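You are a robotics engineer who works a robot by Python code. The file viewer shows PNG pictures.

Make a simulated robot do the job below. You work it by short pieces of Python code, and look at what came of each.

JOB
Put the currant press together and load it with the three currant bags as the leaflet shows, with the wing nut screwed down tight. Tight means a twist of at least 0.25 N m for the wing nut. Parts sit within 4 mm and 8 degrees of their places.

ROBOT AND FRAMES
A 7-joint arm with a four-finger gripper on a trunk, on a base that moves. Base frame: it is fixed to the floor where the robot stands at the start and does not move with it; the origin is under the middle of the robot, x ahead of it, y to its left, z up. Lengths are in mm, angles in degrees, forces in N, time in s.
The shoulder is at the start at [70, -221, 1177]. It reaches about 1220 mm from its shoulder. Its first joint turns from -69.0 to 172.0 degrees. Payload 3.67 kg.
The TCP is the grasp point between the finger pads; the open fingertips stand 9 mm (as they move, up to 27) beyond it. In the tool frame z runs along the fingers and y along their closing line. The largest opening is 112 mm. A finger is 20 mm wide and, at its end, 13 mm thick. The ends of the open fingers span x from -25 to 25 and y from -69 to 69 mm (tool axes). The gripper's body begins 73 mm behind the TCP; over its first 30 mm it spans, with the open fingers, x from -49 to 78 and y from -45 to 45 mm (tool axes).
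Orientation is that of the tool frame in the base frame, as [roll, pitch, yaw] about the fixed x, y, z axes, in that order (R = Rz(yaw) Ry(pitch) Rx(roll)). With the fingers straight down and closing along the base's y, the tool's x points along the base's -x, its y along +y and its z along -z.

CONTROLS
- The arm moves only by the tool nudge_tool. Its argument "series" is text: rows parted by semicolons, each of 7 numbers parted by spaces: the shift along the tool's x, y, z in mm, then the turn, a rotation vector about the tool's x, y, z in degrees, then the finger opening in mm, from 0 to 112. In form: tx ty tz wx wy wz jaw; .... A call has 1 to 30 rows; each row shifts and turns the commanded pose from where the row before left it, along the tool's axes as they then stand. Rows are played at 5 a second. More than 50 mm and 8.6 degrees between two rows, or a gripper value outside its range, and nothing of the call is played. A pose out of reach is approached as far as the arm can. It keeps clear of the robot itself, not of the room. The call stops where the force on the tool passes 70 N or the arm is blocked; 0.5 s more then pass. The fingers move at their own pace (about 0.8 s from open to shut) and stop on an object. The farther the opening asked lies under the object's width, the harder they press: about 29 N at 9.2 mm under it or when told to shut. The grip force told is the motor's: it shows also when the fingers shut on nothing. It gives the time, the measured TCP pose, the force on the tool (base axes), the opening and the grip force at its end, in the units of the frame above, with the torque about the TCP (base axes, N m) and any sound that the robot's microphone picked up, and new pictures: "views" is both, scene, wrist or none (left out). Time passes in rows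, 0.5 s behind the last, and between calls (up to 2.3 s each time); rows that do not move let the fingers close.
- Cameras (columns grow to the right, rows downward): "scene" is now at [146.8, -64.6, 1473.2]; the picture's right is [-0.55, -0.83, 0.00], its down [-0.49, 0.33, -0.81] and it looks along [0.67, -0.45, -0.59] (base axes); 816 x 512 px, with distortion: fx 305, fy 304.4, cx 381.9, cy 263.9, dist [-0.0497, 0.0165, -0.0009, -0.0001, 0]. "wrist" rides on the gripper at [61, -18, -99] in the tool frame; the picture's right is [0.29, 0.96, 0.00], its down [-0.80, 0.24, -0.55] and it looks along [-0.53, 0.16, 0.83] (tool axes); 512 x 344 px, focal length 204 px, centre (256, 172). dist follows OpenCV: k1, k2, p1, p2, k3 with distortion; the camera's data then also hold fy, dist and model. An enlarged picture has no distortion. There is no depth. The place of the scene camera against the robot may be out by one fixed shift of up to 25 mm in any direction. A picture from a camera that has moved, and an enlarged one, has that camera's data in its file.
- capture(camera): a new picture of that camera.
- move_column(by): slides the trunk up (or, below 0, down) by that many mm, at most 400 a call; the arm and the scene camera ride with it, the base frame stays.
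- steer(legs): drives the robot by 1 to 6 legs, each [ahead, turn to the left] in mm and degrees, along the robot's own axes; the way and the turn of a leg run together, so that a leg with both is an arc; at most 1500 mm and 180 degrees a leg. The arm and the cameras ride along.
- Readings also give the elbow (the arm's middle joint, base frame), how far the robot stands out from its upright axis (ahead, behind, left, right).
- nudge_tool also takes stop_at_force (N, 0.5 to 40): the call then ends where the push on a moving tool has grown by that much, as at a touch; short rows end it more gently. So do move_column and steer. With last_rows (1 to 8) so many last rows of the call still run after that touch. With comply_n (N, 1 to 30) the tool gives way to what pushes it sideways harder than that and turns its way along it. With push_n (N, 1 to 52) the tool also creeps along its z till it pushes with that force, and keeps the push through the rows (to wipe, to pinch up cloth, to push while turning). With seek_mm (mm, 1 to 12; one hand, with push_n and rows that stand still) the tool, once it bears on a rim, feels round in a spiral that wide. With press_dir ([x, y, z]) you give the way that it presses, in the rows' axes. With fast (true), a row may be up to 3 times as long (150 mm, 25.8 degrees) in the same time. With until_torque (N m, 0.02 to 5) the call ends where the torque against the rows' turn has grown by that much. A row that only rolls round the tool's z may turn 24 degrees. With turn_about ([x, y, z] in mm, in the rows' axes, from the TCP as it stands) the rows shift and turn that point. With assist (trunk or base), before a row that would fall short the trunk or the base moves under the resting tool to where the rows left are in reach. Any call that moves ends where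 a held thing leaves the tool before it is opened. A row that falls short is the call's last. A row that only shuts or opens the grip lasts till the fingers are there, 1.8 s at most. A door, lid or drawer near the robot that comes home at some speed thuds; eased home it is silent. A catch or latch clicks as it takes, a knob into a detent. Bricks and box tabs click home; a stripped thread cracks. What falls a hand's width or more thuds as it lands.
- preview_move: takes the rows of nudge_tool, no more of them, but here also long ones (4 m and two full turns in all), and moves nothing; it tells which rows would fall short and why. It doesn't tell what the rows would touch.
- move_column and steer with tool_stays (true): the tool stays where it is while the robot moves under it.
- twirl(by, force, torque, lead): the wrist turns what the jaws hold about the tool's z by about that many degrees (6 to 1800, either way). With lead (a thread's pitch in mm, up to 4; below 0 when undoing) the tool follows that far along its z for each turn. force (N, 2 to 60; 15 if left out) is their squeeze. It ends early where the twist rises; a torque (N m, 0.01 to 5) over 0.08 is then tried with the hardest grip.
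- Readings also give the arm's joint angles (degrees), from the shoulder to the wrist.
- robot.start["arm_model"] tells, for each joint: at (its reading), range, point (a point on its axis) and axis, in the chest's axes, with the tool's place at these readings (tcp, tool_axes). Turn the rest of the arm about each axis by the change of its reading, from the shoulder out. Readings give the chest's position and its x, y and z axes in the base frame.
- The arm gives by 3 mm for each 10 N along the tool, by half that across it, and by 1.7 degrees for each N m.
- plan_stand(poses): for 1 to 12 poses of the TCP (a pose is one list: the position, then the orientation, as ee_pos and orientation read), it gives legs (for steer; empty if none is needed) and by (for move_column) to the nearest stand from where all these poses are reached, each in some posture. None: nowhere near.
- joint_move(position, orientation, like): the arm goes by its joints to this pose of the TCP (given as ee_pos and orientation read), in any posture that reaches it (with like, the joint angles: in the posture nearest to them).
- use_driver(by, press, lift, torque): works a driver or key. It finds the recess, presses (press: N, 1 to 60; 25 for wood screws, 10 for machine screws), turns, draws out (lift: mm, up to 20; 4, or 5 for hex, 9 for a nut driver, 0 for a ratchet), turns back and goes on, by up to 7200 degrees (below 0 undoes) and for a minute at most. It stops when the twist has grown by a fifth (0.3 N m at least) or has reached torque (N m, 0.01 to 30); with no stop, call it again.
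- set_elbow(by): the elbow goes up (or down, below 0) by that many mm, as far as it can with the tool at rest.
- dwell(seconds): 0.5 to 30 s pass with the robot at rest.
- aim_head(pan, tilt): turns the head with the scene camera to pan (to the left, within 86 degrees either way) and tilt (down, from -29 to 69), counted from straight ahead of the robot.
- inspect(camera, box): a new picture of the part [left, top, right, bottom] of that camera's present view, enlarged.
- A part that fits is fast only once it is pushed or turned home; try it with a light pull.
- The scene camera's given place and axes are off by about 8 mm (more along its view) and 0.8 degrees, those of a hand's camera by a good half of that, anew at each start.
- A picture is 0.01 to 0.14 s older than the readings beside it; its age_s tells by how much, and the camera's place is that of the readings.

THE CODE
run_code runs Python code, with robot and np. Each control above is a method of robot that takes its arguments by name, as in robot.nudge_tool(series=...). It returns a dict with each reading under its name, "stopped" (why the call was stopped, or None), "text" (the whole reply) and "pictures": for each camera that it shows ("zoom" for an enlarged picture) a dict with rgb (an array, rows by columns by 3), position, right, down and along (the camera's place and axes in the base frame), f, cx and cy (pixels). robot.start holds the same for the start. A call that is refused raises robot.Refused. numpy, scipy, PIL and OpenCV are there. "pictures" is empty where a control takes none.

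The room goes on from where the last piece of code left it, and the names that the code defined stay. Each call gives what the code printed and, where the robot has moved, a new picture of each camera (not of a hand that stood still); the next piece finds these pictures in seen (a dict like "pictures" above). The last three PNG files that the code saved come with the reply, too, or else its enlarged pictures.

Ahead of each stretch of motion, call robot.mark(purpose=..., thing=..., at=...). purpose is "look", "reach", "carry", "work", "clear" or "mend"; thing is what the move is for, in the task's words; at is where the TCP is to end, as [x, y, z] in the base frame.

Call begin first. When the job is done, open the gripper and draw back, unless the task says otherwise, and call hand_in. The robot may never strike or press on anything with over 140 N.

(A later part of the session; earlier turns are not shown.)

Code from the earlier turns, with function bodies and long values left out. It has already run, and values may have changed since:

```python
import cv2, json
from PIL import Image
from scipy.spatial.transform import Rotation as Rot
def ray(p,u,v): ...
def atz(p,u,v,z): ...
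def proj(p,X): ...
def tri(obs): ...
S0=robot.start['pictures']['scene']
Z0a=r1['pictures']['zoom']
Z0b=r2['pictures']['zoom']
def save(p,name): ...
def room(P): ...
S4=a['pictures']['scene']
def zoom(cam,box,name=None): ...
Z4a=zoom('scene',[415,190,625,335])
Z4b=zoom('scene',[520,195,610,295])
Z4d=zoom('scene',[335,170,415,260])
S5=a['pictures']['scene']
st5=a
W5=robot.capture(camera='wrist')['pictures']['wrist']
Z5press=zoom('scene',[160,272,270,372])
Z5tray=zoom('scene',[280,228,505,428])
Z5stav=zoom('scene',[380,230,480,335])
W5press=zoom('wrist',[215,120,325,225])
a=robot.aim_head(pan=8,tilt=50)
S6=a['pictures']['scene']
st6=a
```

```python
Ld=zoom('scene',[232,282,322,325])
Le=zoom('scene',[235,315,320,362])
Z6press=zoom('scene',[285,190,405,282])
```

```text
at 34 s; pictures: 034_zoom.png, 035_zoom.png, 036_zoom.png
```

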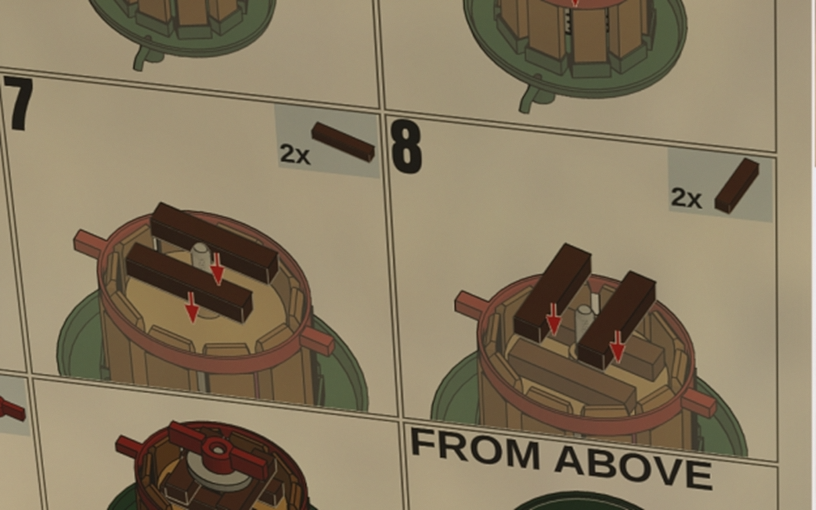

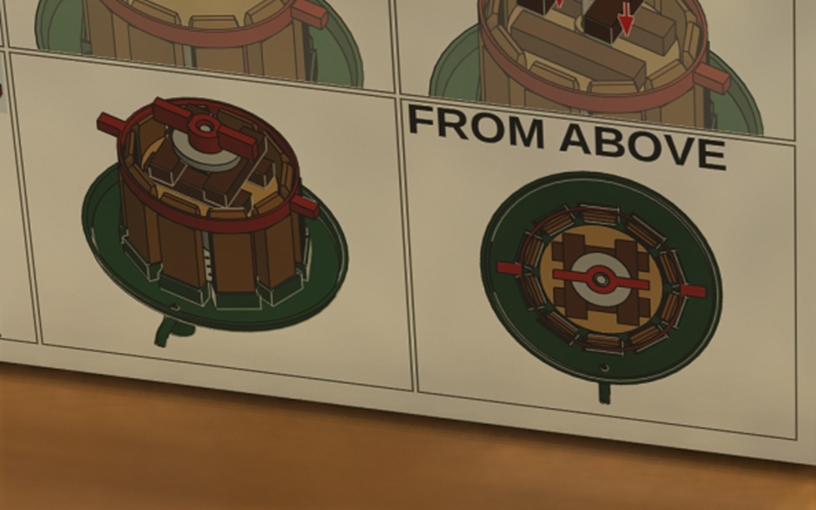

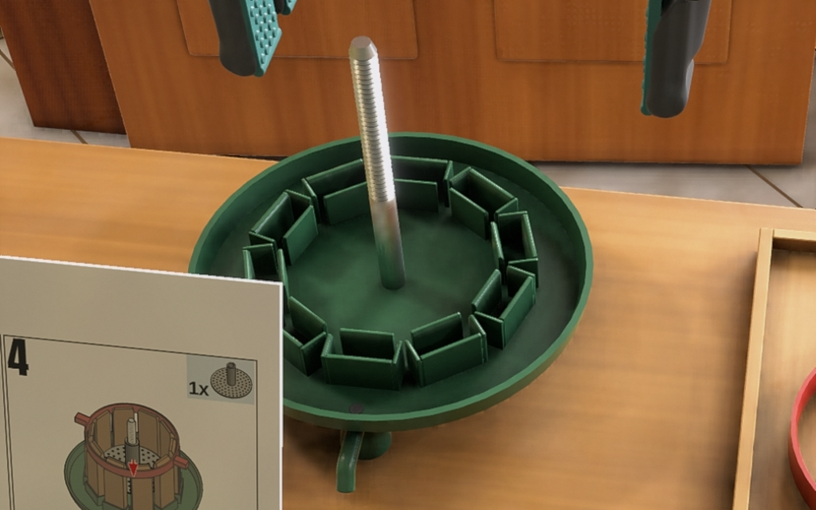

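```python
from PIL import ImageDraw
TH=np.radians(156.0)
RT=Rot.from_euler('z',TH).as_matrix()   # table frame -> base ; X ahead of the robot, Y left
OT=np.array([1404.,-841.,0.])
def toT(P): return (np.array(P,float)-OT)@RT
def toB(P): return np.array(P,float)@RT.T+OT
def crop(p,box,s,name,pts=None,lines=None,grid=0,gain=1.0):
    im=p['rgb'].astype(float)
    if gain!=1.0: im=255*(im/255)**(1/gain)
    x0,y0,x1,y1=box
    M=np.array([[s,0,-(x0)*s+ (s-1)*0+0.0],[0,s,-(y0)*s]],float)
    out=cv2.warpAffine(im.clip(0,255).astype(np.uint8),M,(int((x1-x0)*s),int((y1-y0)*s)),flags=cv2.INTER_CUBIC)
    I=Image.fromarray(out); d=ImageDraw.Draw(I)
    if grid:
        for x in range(int(np.ceil(x0/grid))*grid,int(x1),grid):
            d.line([((x-x0)*s,0),((x-x0)*s,6)],fill=(255,255,0)); d.text(((x-x0)*s+2,6),str(x),fill=(255,255,0))
            for y in range(int(np.ceil(y0/grid))*grid,int(y1),grid): d.point([((x-x0)*s,(y-y0)*s)],fill=(0,255,255))
        for y in range(int(np.ceil(y0/grid))*grid,int(y1),grid):
            d.line([(0,(y-y0)*s),(6,(y-y0)*s)],fill=(255,255,0)); d.text((8,(y-y0)*s-4),str(y),fill=(255,255,0))
    if lines is not None:
        for L in lines: d.line([((u-x0)*s,(v-y0)*s) for u,v in L],fill=(255,0,255),width=1)
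    if pts is not None:
        for u,v in pts:
            u=(u-x0)*s;v=(v-y0)*s; d.line([(u-4,v),(u+4,v)],fill=(0,255,255)); d.line([(u,v-4),(u,v+4)],fill=(0,255,255))
    I.save(name)
Z6stav=zoom('scene',[505,220,625,330])
Z6tray=zoom('scene',[392,222,612,390])
Z6hand=zoom('scene',[285,120,420,215])
crop(Z6stav,[150,0,700,510],2,'a.png',grid=50)
save(Z6tray,'b.png');save(Z6hand,'c.png')
for n,p in dict(Z6stav=Z6stav,Z6press=Z6press,Z5press=Z5press,W5press=W5press).items(): print(n,p['f'],p['cx'],p['cy'],p['rgb'].shape,p['position'],p['along']*1000)
print(S6['position'],S6['along']*1000)
```

```text
Z6stav 1373.3 -434.5 202.3 (510, 816, 3) [1261.2 -790.9 1537. ] [-616.3  186.8 -765. ]
Z6press 1675.9 612.3 409.7 (510, 816, 3) [1261.2 -790.9 1537. ] [-616.3  186.8 -765. ]
Z5press 1505.8 1248.8 -40.6 (510, 816, 3) [1281.3 -742.9 1551.7] [-526.   525.6 -668.6]
W5press 669.7 210.1 170.4 (344, 512, 3) [ 945.1 -726.  1345.5] [-550.    78.6 -831.4]
[1261.2 -790.9 1537. ] [-616.3  186.8 -765. ]
at 34 s; pictures: a.png, b.png, c.png
```

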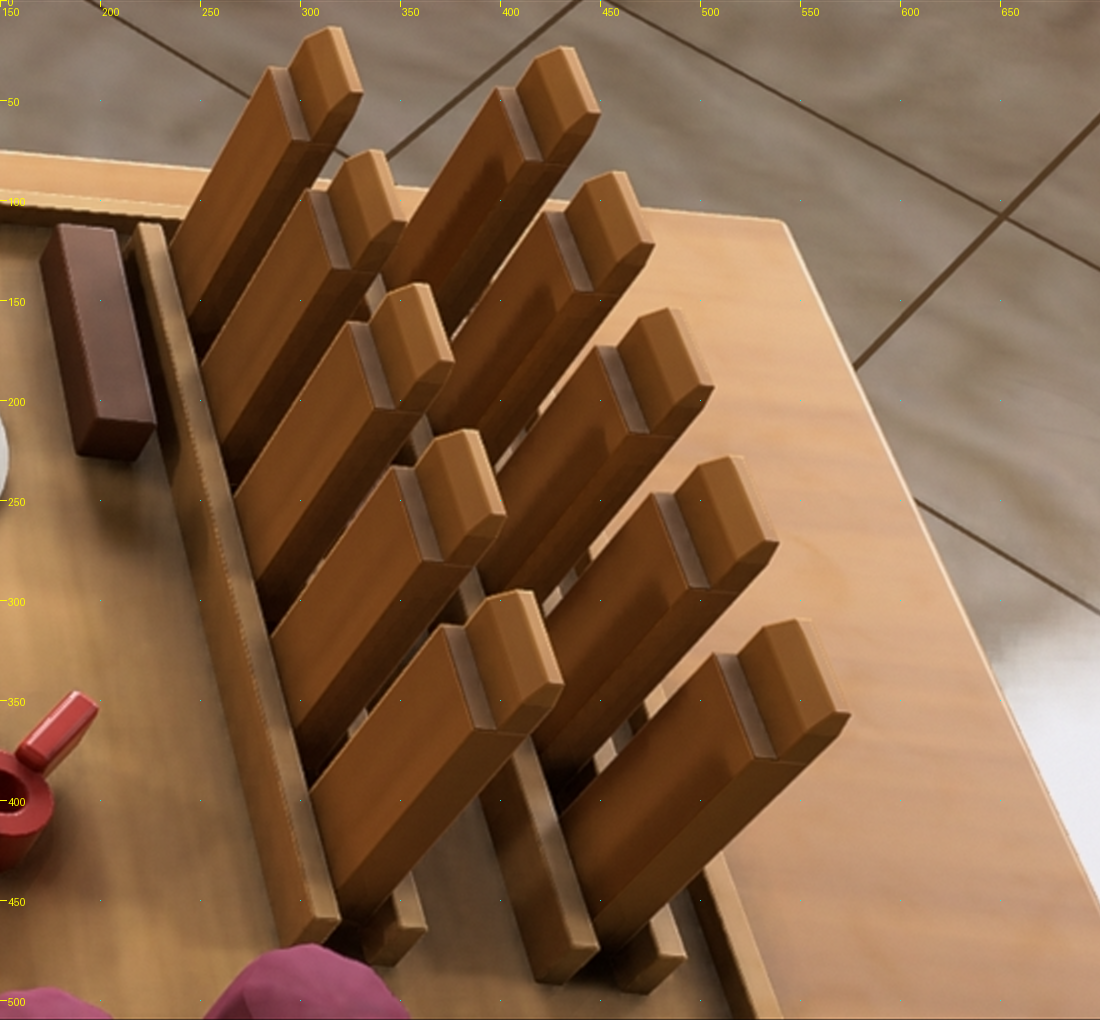

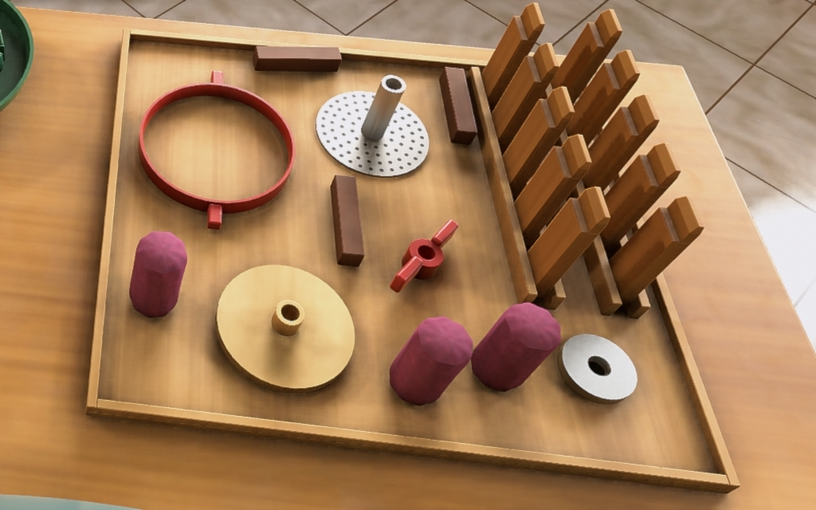

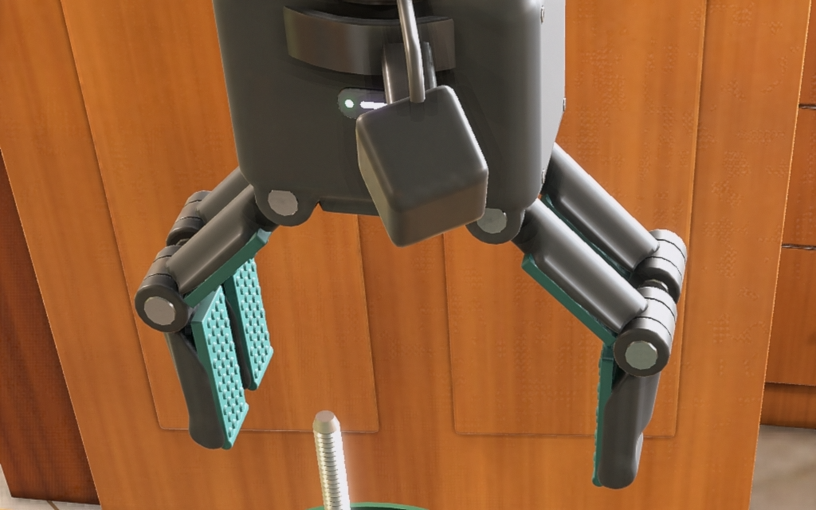

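```python
crop(Z4b,[220,10,620,480],2,'a.png',grid=50)
crop(Z0a,[60,70,320,440],3,'b.png',grid=50)
crop(Z5stav,[220,10,620,480],2,'c.png',grid=50)
```

```text
at 34 s; pictures: a.png, b.png, c.png
```

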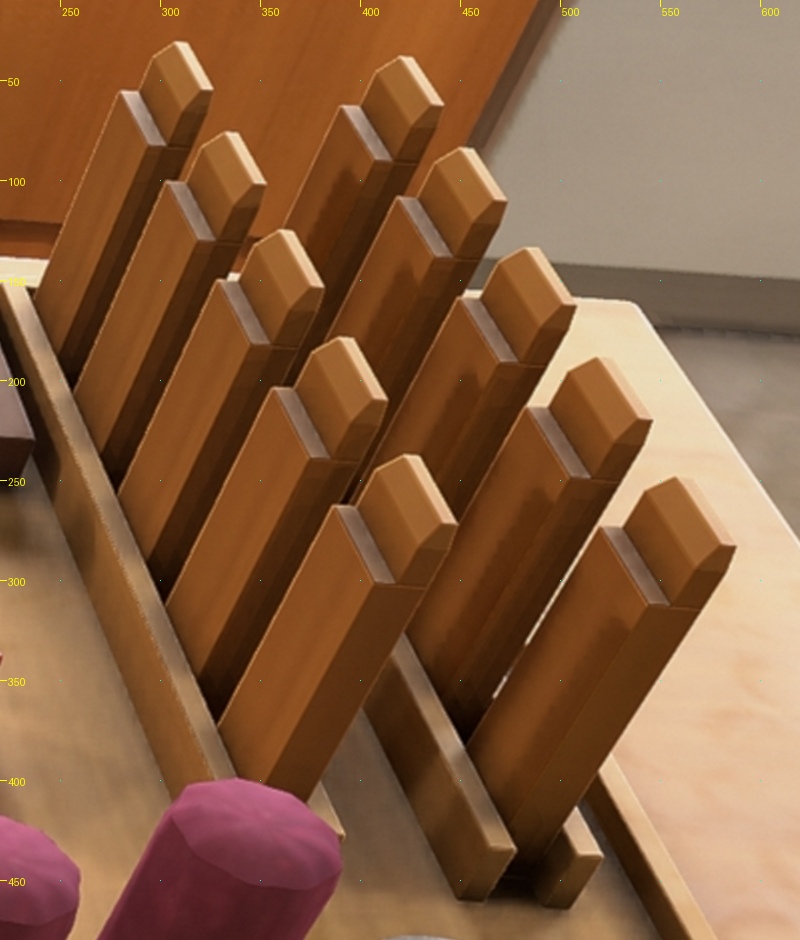

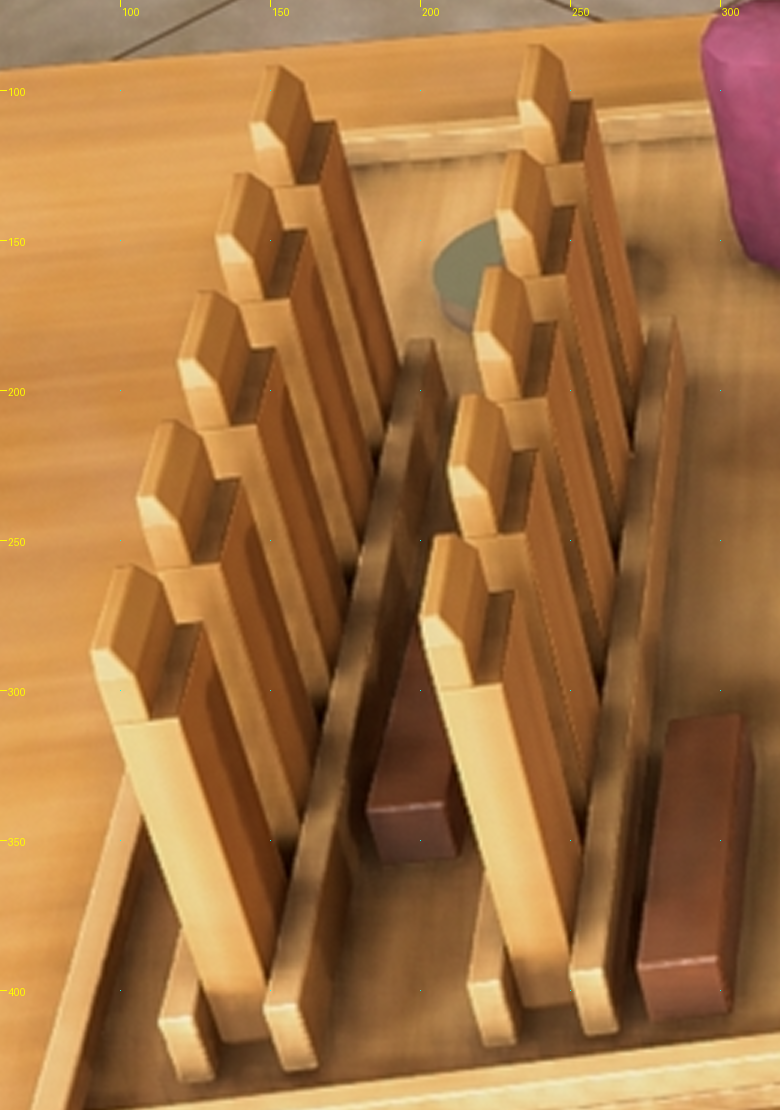

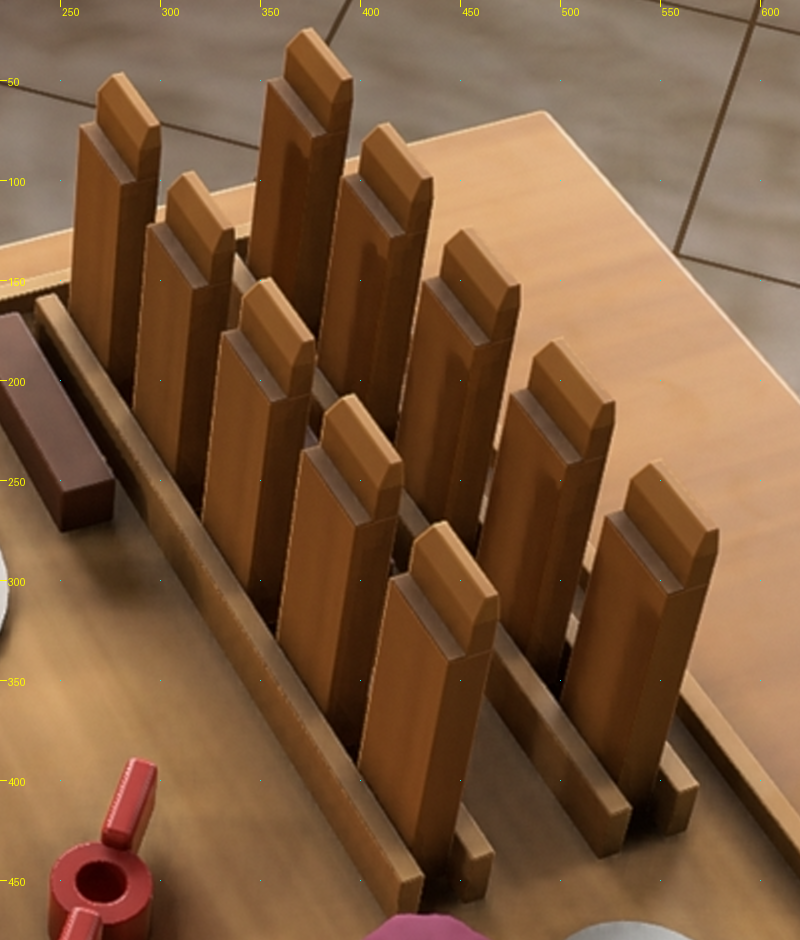

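```python
crop(Z6press,[220,130,560,410],3,'a.png',grid=50,gain=1.5)
crop(W5press,[140,70,380,340],4,'b.png',grid=20,gain=1.5)
crop(Z0b,[250,200,480,450],4,'c.png',grid=20,gain=1.5)
```

```text
at 34 s; pictures: a.png, b.png, c.png
```

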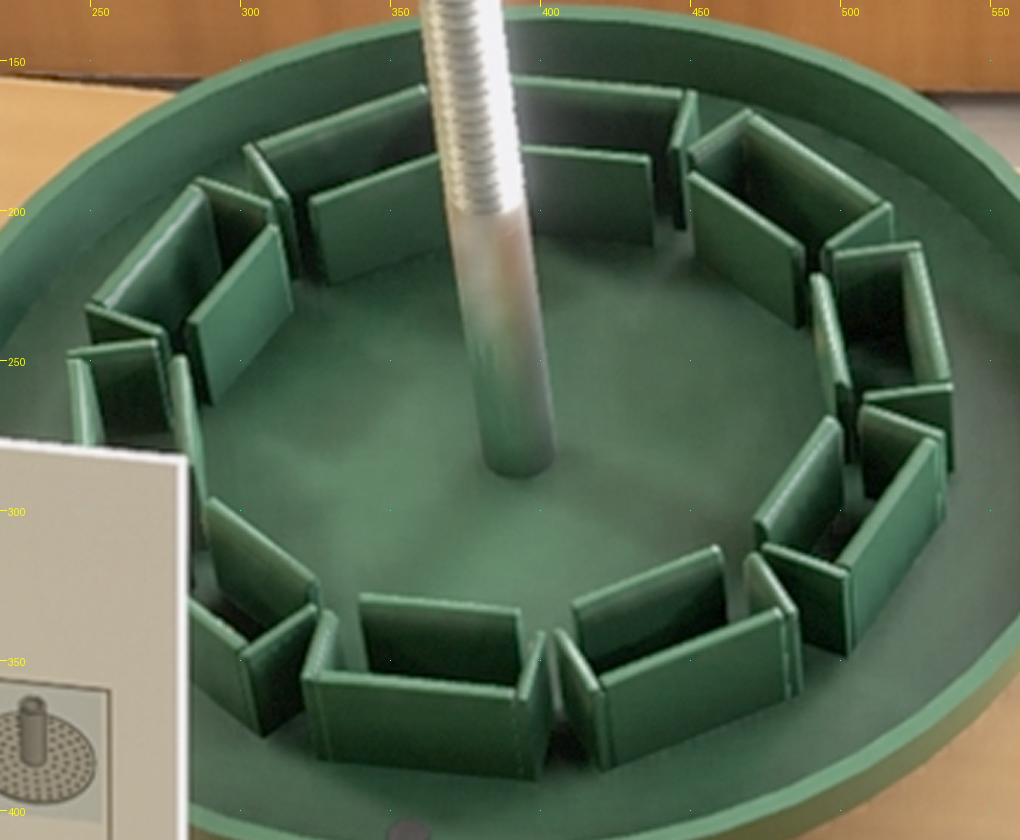

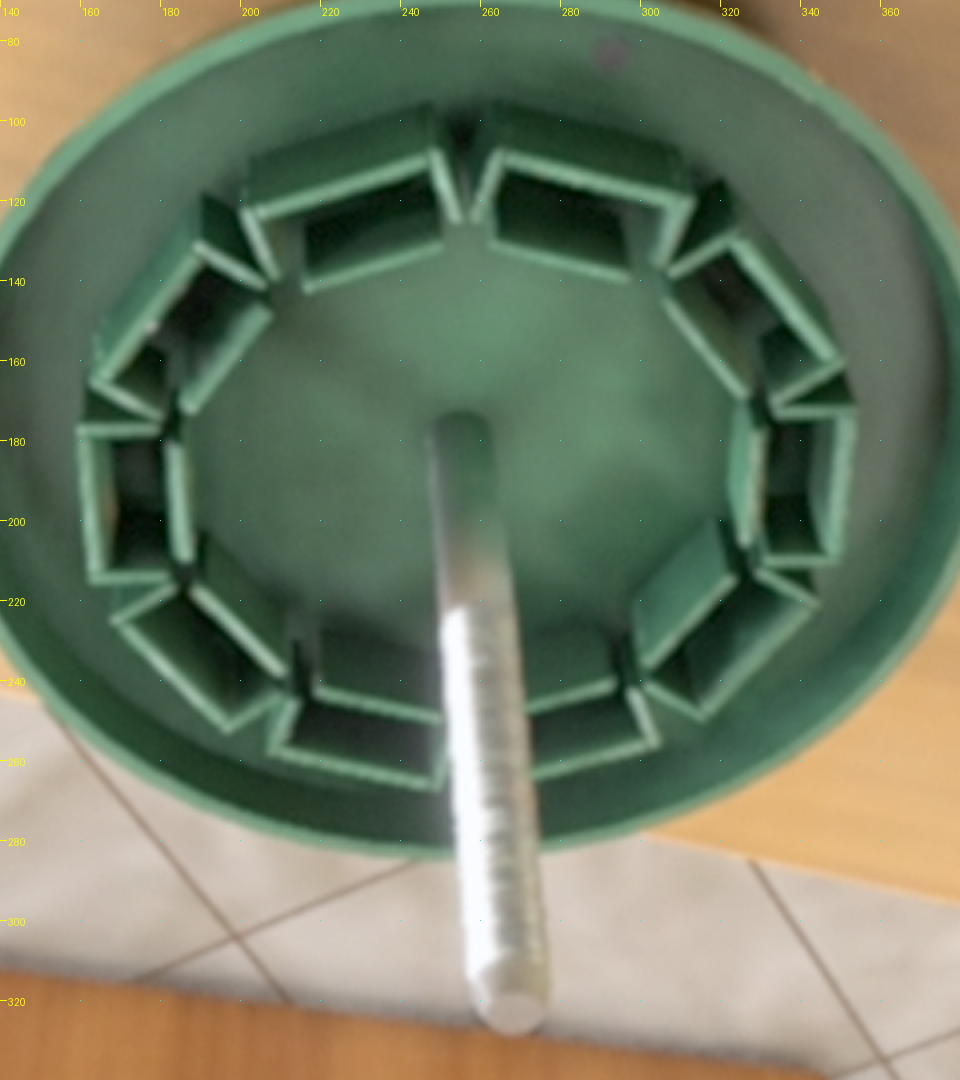

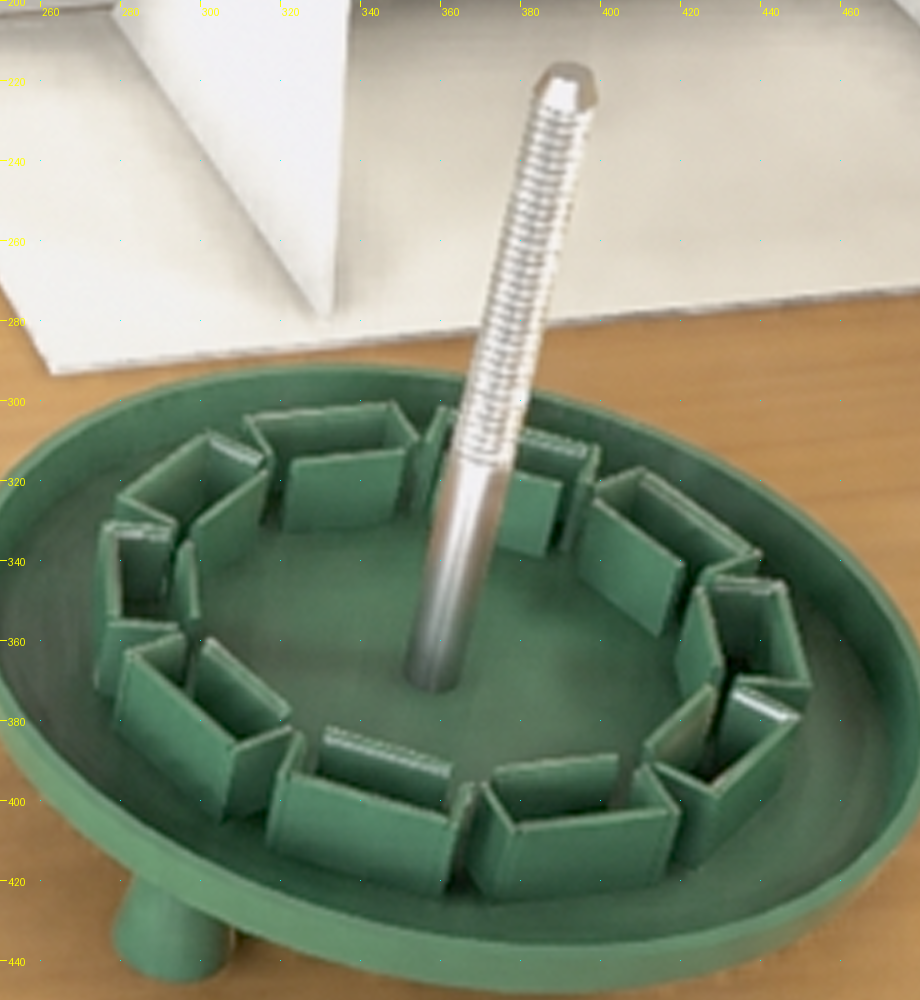

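```python
from scipy.optimize import least_squares
def poseR(st): return Rot.from_euler('xyz',st['orientation'],degrees=True).as_matrix()
def camR(p):
    M=np.stack([p['right'],p['down'],p['along']],1).astype(float); U,_,Vt=np.linalg.svd(M); return U@Vt
def tag(p,cam,view,st):
    p['cam']=cam;p['view']=view;p['chest']=np.array(st['chest axes'],float).T; p['st']={k:st[k] for k in ('ee_pos','orientation','grip_width')}; return p
def rotz(d): return Rot.from_euler('z',d,degrees=True).as_matrix()
st4={'chest axes':[[-0.9986,-0.0526,0],[0.0526,-0.9986,0],[0,0,1]],'ee_pos':[1089.5,-1089.2,1154.7],'orientation':[180,0.1,3.0],'grip_width':112}
for p in (S0,Z0a,Z0b): tag(p,'s','v0',robot.start)
for p in (S4,Z4a,Z4b,Z4d): tag(p,'s','v4',st4)
for p in (S5,Z5press,Z5stav,Z5tray): tag(p,'s','v5',st5)
for p in (S6,Z6press,Z6stav,Z6tray,Z6hand): tag(p,'s','v6',st6)
for p in (W5,W5press): tag(p,'w','w5',st5)
PAR={};PRI={}
def addpar(n,v,sig=None):
    if n not in PAR: PAR[n]=np.atleast_1d(np.array(v,float))
    if sig is not None: PRI[n]=(np.atleast_1d(np.array(v,float)),np.array(sig,float))
addpar('s_dt',[0,0,0],[5,5,8]);addpar('s_dr',[0,0,0],0.6);addpar('s_dc',[0,0,0],12)
addpar('w_dt',[0,0,0],[3,3,4]);addpar('w_dr',[0,0,0],0.4)
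def corr(p,P=None):
    P=P or PAR
    R=camR(p);c=p['cam'];pos=np.array(p['position'],float)+R@P[c+'_dt']
    if c=='s': pos=pos+p['chest']@P['s_dc']
    dr=P[c+'_dr']
    v=P.get('V'+p['view'])
    if v is not None: pos=pos+v[:3]; dr=dr+v[3:]
    R=R@cv2.Rodrigues(np.radians(dr))[0]
    q=dict(p); q['position']=(pos-OT)@RT; R=RT.T@R
    q['right'],q['down'],q['along']=R.T
    return q   # camera in table frame
OBS=[]
def ob(p,fn,uv,sig=0.7):
    addpar('V'+p['view'],np.zeros(6),[1.5,1.5,1,.12,.12,.12] if p['view'] in('v0','v4') else [.5,.5,.5,.08,.08,.08])
    OBS.append((p,fn,np.array(uv,float),sig))
def cu(uv,org,s): return (uv[0]/s+org[0],uv[1]/s+org[1])
def ringpt(k,sg,which,ring='ring'):
    def f(P):
        cx,cy,z,ph=P[ring]; r,w=P[which][:2]; A=np.radians(ph+36*k)
        return np.array([cx+r*np.cos(A)-sg*w*np.sin(A),cy+r*np.sin(A)+sg*w*np.cos(A),z])
    return f
def pt(n): return lambda P:P[n]
def toolpt(st,fn):
    R=RT.T@poseR(st);o=toT(st['ee_pos'])
    return lambda P:o+R@fn(P)
addpar('ring',[780,205,905,180]);addpar('so',[75,20]);addpar('si',[55,14]);addpar('rod',[780,205,1035])
def addring(p,org,s,d,which,sig=0.7):
    for (k,sg),uv in d.items(): ob(p,ringpt(k,sg,which),cu(uv,org,s),sig)
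addring(Z6press,(220,130),3,{(0,-1):(304,678),(0,1):(537,697),(1,-1):(600,686),(1,1):(797,612),(2,-1):(848,571),(2,1):(944,434),(3,-1):(952,385),(3,1):(919,243),(4,-1):(891,205),(4,1):(749,111),(5,-1):(696,90),(6,1):(245,146),(7,-1):(198,178),(7,1):(87,305),(8,-1):(68,352),(9,1):(245,657)},'so')
addring(Z6press,(220,130),3,{(0,-1):(361,597),(0,1):(519,610),(1,-1):(573,605),(1,1):(718,548),(2,-1):(757,523),(2,1):(833,419),(3,-1):(841,386),(3,1):(816,276),(4,-1):(799,250),(4,1):(692,175),(5,-1):(650,159),(6,1):(311,201),(7,-1):(275,227),(7,1):(192,322),(9,-1):(211,499),(9,1):(316,583)},'si')
addring(W5press,(140,70),4,{(0,-1):(694,199),(0,1):(496,149),(1,-1):(439,149),(1,1):(241,210),(2,-1):(197,241),(2,1):(89,383),(3,-1):(78,425),(3,1):(88,582),(4,-1):(111,621),(4,1):(226,733),(5,-1):(267,753),(5,1):(440,791),(6,1):(661,743),(7,-1):(701,720),(7,1):(820,603),(8,-1):(840,563),(8,1):(857,407),(9,-1):(844,364),(9,1):(733,233)},'so')
addring(W5press,(140,70),4,{(0,-1):(628,278),(0,1):(491,242),(1,-1):(442,243),(1,1):(305,289),(2,-1):(268,311),(2,1):(187,410),(3,-1):(173,444),(3,1):(186,560),(4,-1):(193,591),(4,1):(284,675),(5,-1):(313,691),(6,1):(615,684),(7,-1):(644,670),(7,1):(735,574),(8,-1):(748,545),(8,1):(759,430),(9,-1):(747,396),(9,1):(667,301)},'si')
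addring(Z0b,(250,200),4,{(4,-1):(283,777),(4,1):(461,818),(5,-1):(515,828),(5,1):(678,813),(6,-1):(712,789),(6,1):(798,716),(7,-1):(808,686),(7,1):(783,581),(8,-1):(760,553),(8,1):(642,468),(9,-1):(598,446),(9,1):(442,406),(0,-1):(395,402),(0,1):(246,416),(1,-1):(210,433),(1,1):(117,497),(2,-1):(105,522),(2,1):(97,621),(3,-1):(125,651),(3,1):(235,744)},'so')
rodf=lambda P:np.array([P['ring'][0],P['ring'][1],P['rodz'][0]])
del PAR['rod'];addpar('rodz',[1035])
for p,uv in ((Z0b,(392,217.5)),(W5press,(268.2,323)),(Z6press,(362,42)),(Z5press,(295,53)),(Z4d,(349,38))): ob(p,rodf,uv,1.0)
# staves: centre of outer face (x,y), yaw ; dims: width, z shoulder, thickness, z top, z bottom
addpar('sd',[32,950,14,968,845])
def stpt(n,sx,kind):
    def f(P):
        x,y,yw=P[n]; w,zs,t,zt,zb=P['sd']
        dy,z={'sh':(0,zs),'top':(-t,zt),'bo':(0,zb),'bi':(-t,zb)}[kind]
        A=np.radians(yw); return np.array([x+sx*w/2*np.cos(A)-dy*np.sin(A),y+sx*w/2*np.sin(A)+dy*np.cos(A),z])
    return f
for i in range(5):
    addpar('A%d'%i,[600+55*i,-390,0],[1e3,1e3,2]);addpar('B%d'%i,[600+55*i,-460,0],[1e3,1e3,2])
def addst(p,org,s,d,sig=0.6):
    for n,(u1,u2) in d.items():
        if u1: ob(p,stpt(n,-1,'sh'),cu(u1,org,s),sig)
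        if u2: ob(p,stpt(n,1,'sh'),cu(u2,org,s),sig)
addst(Z6stav,(150,0),2,dict(A0=((476,727),(441,626)),A1=((424,560),(393,467)),A2=((375,407),(348,322)),A3=((332,267),(308,190)),A4=((292,139),(270,67)),B0=((755,756),(714,654)),B1=((688,586),(652,493)),B2=((628,432),(596,346)),B3=((573,291),(545,212)),B4=((523,161),(498,88))))
addst(Z4b,(220,10),2,dict(A0=((376,584),(333,506)),A1=((308,459),(273,388)),A2=((250,344),(217,280)),A3=((197,239),(166,182)),A4=((147,145),(121,91)),B0=((648,603),(603,527)),B1=((570,478),(528,408)),B2=((500,362),(462,297)),B3=((433,256),(398,197)),B4=((374,159),(341,106))))
addst(Z0a,(60,70),3,dict(A4=((513,591),(500,685)),A3=((538,450),(525,534)),A2=((558,322),(546,398)),A1=((576,206),(565,274)),A0=((592,100),(583,162)),B4=((201,623),(178,718)),B3=((240,478),(220,564)),B2=((275,348),(257,425)),B1=((306,229),(290,298)),B0=((335,121),(320,185))))
addst(Z5stav,(220,10),2,dict(A0=((450,658),(391,578)),A1=((358,525),(302,451)),A2=((273,402),(222,331)),A3=((193,288),(147,225)),A4=((122,182),(80,125)),B0=((667,594),(607,516)),B1=((567,463),(511,393)),B2=((476,345),(424,281)),B3=((390,237),(343,177)),B4=((311,137),(267,81))))
for p,org,s,n,sx,k,uv in [(Z6stav,(150,0),2,'A0',-1,'top',(563,685)),(Z6stav,(150,0),2,'A0',1,'top',(531,591)),(Z6stav,(150,0),2,'B0',-1,'top',(851,714)),(Z6stav,(150,0),2,'B0',1,'top',(808,620)),
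  (Z4b,(220,10),2,'A0',-1,'top',(458,524)),(Z4b,(220,10),2,'B0',-1,'top',(736,547)),(Z4b,(220,10),2,'A1',-1,'top',(388,399)),(Z4b,(220,10),2,'B1',-1,'top',(652,420)),
  (Z0a,(60,70),3,'A4',1,'top',(420,616)),(Z0a,(60,70),3,'B4',1,'top',(91,651)),(Z0a,(60,70),3,'A4',1,'bo',(569,1003)),(Z0a,(60,70),3,'A4',1,'bi',(522,1007)),(Z0a,(60,70),3,'B4',1,'bi',(221,1043)),
  (Z5stav,(220,10),2,'A0',-1,'top',(498,596)),(Z5stav,(220,10),2,'B0',-1,'top',(719,528))]:
    ob(p,stpt(n,sx,k),cu(uv,org,s),0.7)
# hand
addpar('kn',[25,66,-35],[3,10,20]);addpar('bp',[28,30,-75],[10,10,20]);addpar('tip',[56,9],[0.7,0.7])
for sg,uv in ((1,(159,310)),(-1,(641,355))): ob(Z6hand,toolpt(st6,lambda P,sg=sg:P['kn']*[1,sg,1]),uv,1.5)
for sg,uv in ((1,(282,203)),(-1,(491,220))): ob(Z6hand,toolpt(st6,lambda P,sg=sg:P['bp']*[1,sg,1]),uv,1.5)
for x,sg,uv in ((24.5,1,(231,447)),(5.5,1,(248,407)),(-5.5,1,(256,389)),(-24.5,1,(273,352)),(24.5,-1,(597,486))): ob(Z6hand,toolpt(st6,lambda P,x=x,sg=sg:np.array([x,sg*P['tip'][0],P['tip'][1]])),uv,3)
def solve(verbose=True,fixed=()):
    names=[n for n in PAR if n not in fixed]; idx=np.cumsum([0]+[len(PAR[n]) for n in names])
    groups={}
    for o in OBS: groups.setdefault(id(o[0]),[]).append(o)
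    def un(x):
        P=dict(PAR); P.update({n:x[idx[i]:idx[i+1]] for i,n in enumerate(names)}); return P
    def res(x,split=False):
        P=un(x);out=[];sp=[]
        for g in groups.values():
            q=corr(g[0][0],P); X=np.array([o[1](P) for o in g]); e=proj(q,X)-np.array([o[2] for o in g])
            out.append((e/np.array([o[3] for o in g])[:,None]).ravel()); sp.append((g[0][0]['view'],len(g),np.sqrt((e**2).mean()),np.abs(e).max()))
        if split: return sp
        for n,(m,s) in PRI.items(): out.append((P[n]-m)/s)
        for fn in EXTRA: out.append(np.atleast_1d(fn(P)))
        return np.concatenate(out)
    r=least_squares(res,np.concatenate([PAR[n] for n in names]),loss='soft_l1',f_scale=2.0,max_nfev=25)
    P=un(r.x)
    for n in names: PAR[n]=P[n].copy()
    global SD
    C=np.linalg.pinv(r.jac.T@r.jac); sd=np.sqrt(np.diag(C)); SD={n:sd[idx[i]:idx[i+1]] for i,n in enumerate(names)}
    if verbose: print(['%s n%d rms%.2f max%.1f'%s for s in res(r.x,True)])
EXTRA=[]
import time;t=time.time();solve();print(time.time()-t)
np.set_printoptions(precision=2)
for n in PAR: print(n,PAR[n],SD[n])
```

```text
['v6 n33 rms2.80 max14.4', 'w5 n38 rms1.34 max8.2', 'v0 n21 rms3.48 max9.1', 'v5 n1 rms6.43 max9.1', 'v4 n1 rms1.40 max1.9', 'v6 n24 rms2.35 max5.0', 'v4 n24 rms0.94 max2.3', 'v0 n25 rms2.95 max7.6', 'v5 n22 rms0.71 max1.7', 'v6 n9 rms18.17 max25.8']
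9.940193891525269
s_dt [-1.77  0.62 -7.27] [3.75 4.3  6.15]
s_dr [-0.02  1.12 -0.4 ] [0.13 0.27 0.19]
s_dc [-5.42  2.27  4.75] [4.53 4.34 6.09]
w_dt [-0.17  0.29  0.54] [2.22 2.1  2.8 ]
w_dr [-0.87 -1.15 -0.09] [0.23 0.34 0.24]
ring [778.24 195.01 901.82 179.49] [1.9  2.14 2.62 0.26]
so [78.48 19.55] [0.37 0.14]
si [58.57 14.42] [0.29 0.14]
Vv6 [ 2.73 -2.6   2.92  0.04  0.49  0.64] [1.96 1.94 1.44 0.07 0.2  0.15]
Vw5 [-0.45  0.22 -0.26 -0.07 -0.3  -0.01] [0.57 0.51 0.52 0.09 0.24 0.08]
Vv0 [-1.21  1.21  1.32 -0.01 -1.98 -0.6 ] [1.65 1.64 1.1  0.08 0.29 0.16]
rodz [1035.13] [2.83]
Vv5 [ 0.18  0.03  0.16  0.05  0.39 -0.18] [0.51 0.5  0.5  0.07 0.19 0.11]
Vv4 [ 0.23  0.12  0.14 -0.33  0.24  0.11] [1.33 1.37 0.92 0.09 0.16 0.11]
sd [ 32.37 947.53  11.82 968.07 844.92] [0.22 2.66 0.23 2.63 3.07]
A0 [ 600.72 -388.17    0.11] [1.71 2.7  0.65]
B0 [ 600.43 -458.86    0.  ] [1.92 3.04 0.55]
A1 [ 655.38 -388.47    0.1 ] [1.67 2.79 0.83]
B1 [ 655.32 -459.15    0.04] [1.87 3.11 0.59]
A2 [ 710.32 -388.67    0.05] [1.67 2.88 0.85]
B2 [ 710.2  -459.44    0.01] [1.86 3.2  0.63]
A3 [ 765.17 -388.85    0.05] [1.7  3.   0.66]
B3 [ 765.16 -459.41   -0.02] [1.89 3.31 0.68]
A4 [ 819.81 -388.9     0.11] [1.75 3.13 0.7 ]
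B4 [ 820.09 -459.21    0.1 ] [1.95 3.44 0.85]
kn [ 24.66  66.02 -35.34] [2.94 2.62 7.35]
bp [ 27.65  29.97 -75.39] [8.68 2.15 7.34]
tip [55.76  8.7 ] [0.69 0.72]
at 34 s; pictures: none, as the robot has not moved
```

```python
def solve(verbose=True,fixed=(),loss='linear',nfev=30):
    names=[n for n in PAR if n not in fixed]; idx=np.cumsum([0]+[len(PAR[n]) for n in names])
    groups={}
    for o in OBS: groups.setdefault(id(o[0]),[]).append(o)
    def un(x):
        P=dict(PAR); P.update({n:x[idx[i]:idx[i+1]] for i,n in enumerate(names)}); return P
    def res(x,split=False):
        P=un(x);out=[];sp=[]
        for g in groups.values():
            q=corr(g[0][0],P); X=np.array([o[1](P) for o in g]); e=proj(q,X)-np.array([o[2] for o in g])
            out.append((e/np.array([o[3] for o in g])[:,None]).ravel()); sp.append((g[0][0]['view'],len(g),np.sqrt((e**2).mean()),np.abs(e).max()))
        if split: return sp
        for n,(m,s) in PRI.items(): out.append((P[n]-m)/s)
        for fn in EXTRA: out.append(np.atleast_1d(fn(P)))
        return np.concatenate(out)
    x=np.concatenate([PAR[n] for n in names])
    for it in range(nfev):
        r=res(x); J=np.empty((len(r),len(x)))
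        for i in range(len(x)):
            y=x.copy();y[i]+=1e-3;J[:,i]=(res(y)-r)/1e-3
        w=np.ones(len(r)) if it<2 else 1/np.sqrt(np.sqrt(1+(r/2.5)**2))
        Jw=J*w[:,None]; dx=np.linalg.lstsq(Jw,-r*w,rcond=None)[0]; x=x+dx
        if np.abs(dx).max()<0.02 and it>=2: break
    P=un(x)
    for n in names: PAR[n]=P[n].copy()
    global SD
    C=np.linalg.pinv(Jw.T@Jw); sd=np.sqrt(np.diag(C)); SD={n:sd[idx[i]:idx[i+1]] for i,n in enumerate(names)}
    if verbose: print(it,['%s n%d rms%.2f max%.1f'%s for s in res(x,True)])
solve()
for n in PAR: print(n,PAR[n],SD[n])
```

```text
4 ['v6 n33 rms0.75 max3.4', 'w5 n38 rms0.50 max1.4', 'v0 n21 rms0.79 max3.0', 'v5 n1 rms0.94 max1.3', 'v4 n1 rms0.22 max0.3', 'v6 n24 rms0.88 max3.7', 'v4 n24 rms0.44 max1.2', 'v0 n25 rms0.66 max3.2', 'v5 n22 rms0.49 max1.2', 'v6 n9 rms0.80 max2.1']
s_dt [ -0.18   5.09 -16.69] [2.25 3.93 4.54]
s_dr [ 0.07  0.05 -0.55] [0.08 0.13 0.12]
s_dc [-1.08 -2.79  0.36] [2.18 2.62 5.58]
w_dt [-0.68  5.4   5.95] [1.53 1.69 2.05]
w_dr [-0.28  0.18 -0.73] [0.17 0.18 0.17]
ring [777.8  211.57 892.93 180.51] [1.46 0.89 1.59 0.16]
so [79.55 19.67] [0.23 0.1 ]
si [59.45 14.61] [0.19 0.1 ]
Vv6 [ 0.03  0.06 -0.1  -0.02  0.04 -0.03] [0.49 0.49 0.45 0.06 0.06 0.06]
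Vw5 [-0.14  0.04  0.   -0.01  0.01 -0.02] [0.5  0.5  0.5  0.08 0.08 0.08]
Vv0 [ 0.99  1.05 -0.63  0.04 -0.05 -0.05] [1.49 1.43 0.75 0.07 0.09 0.08]
rodz [1036.61] [1.44]
Vv5 [ 0.05 -0.15  0.3   0.03 -0.01  0.04] [0.49 0.49 0.46 0.06 0.06 0.06]
Vv4 [-0.06  1.71 -0.15 -0.06 -0.01  0.02] [1.16 1.18 0.77 0.06 0.07 0.06]
sd [ 32.73 947.48  12.55 968.59 845.56] [0.15 1.55 0.15 1.53 1.78]
A0 [ 602.62 -369.96    1.1 ] [1.08 1.36 0.4 ]
B0 [ 603.15 -439.98    0.14] [1.18 1.54 0.4 ]
A1 [ 657.68 -369.52    1.25] [1.09 1.36 0.46]
B1 [ 658.24 -439.54    0.39] [1.18 1.54 0.46]
A2 [ 713.03 -369.14    0.9 ] [1.11 1.38 0.48]
B2 [ 713.37 -439.34    0.43] [1.21 1.56 0.49]
A3 [ 768.2  -368.73    0.86] [1.15 1.41 0.49]
B3 [ 768.53 -438.73    0.12] [1.25 1.59 0.49]
A4 [ 823.57 -368.76   -0.02] [1.2  1.46 0.47]
B4 [ 823.92 -438.44    0.02] [1.29 1.62 0.48]
kn [ 27.86  67.73 -40.33] [1.72 0.55 1.47]
bp [ 28.5   27.48 -77.24] [1.88 0.34 1.43]
tip [56.06  9.01] [0.46 0.69]
at 34 s; pictures: none, as the robot has not moved
```

```python
AM=robot.start['arm_model']; Q0=np.array(AM['at']); AX=np.array(AM['axis']); AX/=np.linalg.norm(AX,axis=1)[:,None]; PT=np.array(AM['point']); QR=np.array(AM['range'])
def fk(q):
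    R=np.eye(3);t=np.zeros(3);pts=[];axs=[]
    for i in range(7):
        pts.append(R@PT[i]+t);axs.append(R@AX[i])
        Ri=cv2.Rodrigues(AX[i]*np.radians(q[i]-Q0[i]))[0]
        t=R@(PT[i]-Ri@PT[i])+t;R=R@Ri
    return R@np.array(AM['tcp'])+t,R@np.array(AM['tool_axes']).T,np.array(pts),np.array(axs)
def Rdown(yaw):   # table frame; yaw = direction of tool x
    return rotz(yaw)@np.diag([1.,-1,-1])
ST=st6
def chestT(): return toT(ST['chest position']),RT.T@np.array(ST['chest axes']).T
def ik(p,R,q,ez=None,n=60):
    c,C=chestT(); p=C.T@(np.array(p)-c);R=C.T@R;q=np.array(q,float)
    for _ in range(n):
        t,Rt,pts,axs=fk(q)
        e=np.r_[p-t,300*cv2.Rodrigues(R@Rt.T)[0].ravel()]
        J=np.vstack([np.cross(axs,t-pts).T,300*axs.T])
        if ez is not None:
            Je=np.cross(axs,pts[3]-pts)[:,2];Je[3:]=0
            J=np.vstack([J,Je*.3]);e=np.r_[e,.3*(ez-c[2]-pts[3][2])]
        dq=np.degrees(J.T@np.linalg.solve(J@J.T+25*np.eye(len(e)),e)); m=np.abs(dq).max()
        q+=dq*min(1,10/max(m,1e-9))
        if m<1e-3:break
    return q,C@fk(q)[2][3]+c,np.abs(e).max()
def cur(st=None):
    st=st or ST; return toT(st['ee_pos']),RT.T@poseR(st)
def yawof(R): return np.degrees(np.arctan2(R[1,0],R[0,0]))
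p,R=cur();print(p,yawof(R),chestT()[0])
q0=np.array(ST['joint angles'])
print(ik(p,R,q0))
for ez in (1650,1550,1450,1350,1250):
    print('ez',ez)
    q=q0
    for nm,P in (('A0',[603,-376,965]),('A4',[823,-376,965]),('B4',[823,-446,965]),('s0',[709,211,990]),('s5',[847,211,990]),('s5hi',[847,211,1150]),('bag',[470,-50,900]),('washer',[480,-420,870])):
        q,el,e=ik(P,Rdown(180),q,ez,200); print('  ',nm,q.round(0),el.round(0),round(e,1))
def rows_between(poses,jaws):
    rows=[]
    for (p0,R0),(p1,R1),j in zip(poses[:-1],poses[1:],jaws):
        rows.append(np.r_[R0.T@(p1-p0),Rot.from_matrix(R0.T@R1).as_rotvec(degrees=True),j])
    return rows
def ser(rows): return '; '.join(' '.join('%.3f'%v for v in r) for r in rows)
print(robot.preview_move(series=ser(rows_between([(p,R),(np.array([603,-376,1060.]),Rdown(180))],[45])))['text'])
```

```text
[ 530.59  100.5  1245.7 ] 179.1 [   1.63    0.51 1267.1 ]
(array([161.94,  -3.  ,  39.96, 115.2 , -12.28, -49.68,  47.15]), array([ 255.83, -174.28, 1751.08]), np.float64(0.0006111520900731193))
ez 1650
   A0 [139.  10. -11. 120.  -0. -18. -16.] [ 425. -325. 1632.] 5.2
   A4 [128.   9.  -6.  89.  -1. -35. -11.] [ 493. -313. 1554.] 29.3
   B4 [127.  13.  -9.  86.  -1. -37. -16.] [ 489. -352. 1546.] 31.6
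   s0 [134. -25.  25.  88.  -4. -36.  37.] [ 429.    5. 1567.] 25.2
   s5 [125. -24.  19.  67.  -4. -45.  31.] [ 478.   -9. 1508.] 52.0
   s5hi [133. -21.  22.  64.  -4. -59.  31.] [ 444.  -29. 1572.] 40.9
   bag [137. -17.  17. 134. -16.  -0.  39.] [ 433.  -67. 1605.] 13.5
   washer [133.  19. -17. 130. -15.  -0. -11.] [ 445. -403. 1578.] 21.7
ez 1550
   A0 [140.  41.   9. 120. -69. -39.  42.] [ 346. -560. 1550.] 0.0
   A4 [126.  10.  -5.  87.  -3. -38. -10.] [ 501. -319. 1541.] 2.6
   B4 [126.  15.  -6.  84.  -5. -39. -13.] [ 492. -367. 1533.] 5.9
   s0 [130. -22.  29.  87. -14. -41.  44.] [ 457.  -21. 1550.] 0.0
   s5 [123. -28.  12.  65.   6. -50.  26.] [ 472.   23. 1486.] 27.5
   s5hi [130. -24.  19.  62.  -0. -65.  29.] [ 454.   -8. 1545.] 1.6
   bag [142. -42.   7. 134.  94. -27. -62.] [ 336.  124. 1550.] 0.0
   washer [ 127.    3.  -25.  130.   94.  -18. -113.] [ 503. -275. 1550.] 0.0
ez 1450
   A0 [133.  56.  25. 120. -82. -56.  48.] [ 306. -648. 1450.] 0.0
   A4 [120.  37.  30.  87. -59. -54.  26.] [ 449. -527. 1450.] 0.0
   B4 [121.  40.  26.  84. -56. -54.  19.] [ 433. -546. 1450.] 0.0
   s0 [113.  -2.  54.  87. -61. -58.  73.] [ 554. -178. 1450.] 0.0
   s5 [115. -17.  31.  63. -26. -56.  43.] [ 529.  -60. 1450.] 0.0
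   s5hi [113.  -4.  63.  61. -56. -78.  55.] [ 552. -162. 1450.] 0.0
   bag [115.  22.  43. 134. -98. -47. 105.] [ 523. -398. 1450.] 0.0
   washer [138.  58.   3. 130. -99. -42.  56.] [ 272. -665. 1450.] 0.0
ez 1350
   A0 [117.  67.  48. 120. -89. -70.  49.] [ 278. -692. 1350.] 0.0
   A4 [106.  48.  56.  87. -78. -69.  33.] [ 425. -592. 1350.] 0.0
   B4 [107.  51.  54.  84. -76. -69.  26.] [ 402. -613. 1350.] 0.0
   s0 [100.   4.  71.  87. -78. -72.  79.] [ 582. -232. 1350.] 0.0
   s5 [101.  -4.  63.  63. -66. -71.  59.] [ 579. -165. 1350.] 0.0
   s5hi [ 99.  -0.  87.  61. -80. -92.  61.] [ 582. -190. 1350.] 0.0
   bag [ 103.   31.   56.  134. -102.  -62.  101.] [ 518. -471. 1350.] 0.0
   washer [ 132.   73.   17.  130. -103.  -58.   52.] [ 204. -718. 1350.] 0.0
ez 1250
   A0 [ 86.  72.  85. 120. -96. -83.  48.] [ 259. -707. 1250.] 0.0
   A4 [ 88.  52.  84.  87. -91. -82.  34.] [ 410. -615. 1250.] 0.0
   B4 [ 88.  56.  85.  84. -91. -82.  28.] [ 385. -635. 1250.] 0.0
   s0 [ 88.   7.  86.  87. -91. -86.  80.] [ 588. -253. 1250.] 0.0
   s5 [ 88.  -0.  86.  63. -89. -85.  62.] [ 588. -193. 1250.] 0.0
   s5hi [  87.   -2.  110.   61. -103. -106.   60.] [ 587. -175. 1250.] 0.0
   bag [  89.   37.   70.  134. -105.  -76.   98.] [ 500. -513. 1250.] 0.0
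   washer [  88.   83.   68.  130. -106.  -72.   48.] [ 153. -736. 1250.] 0.0
every row is in reach
at 34 s; pictures: scene, wrist
```

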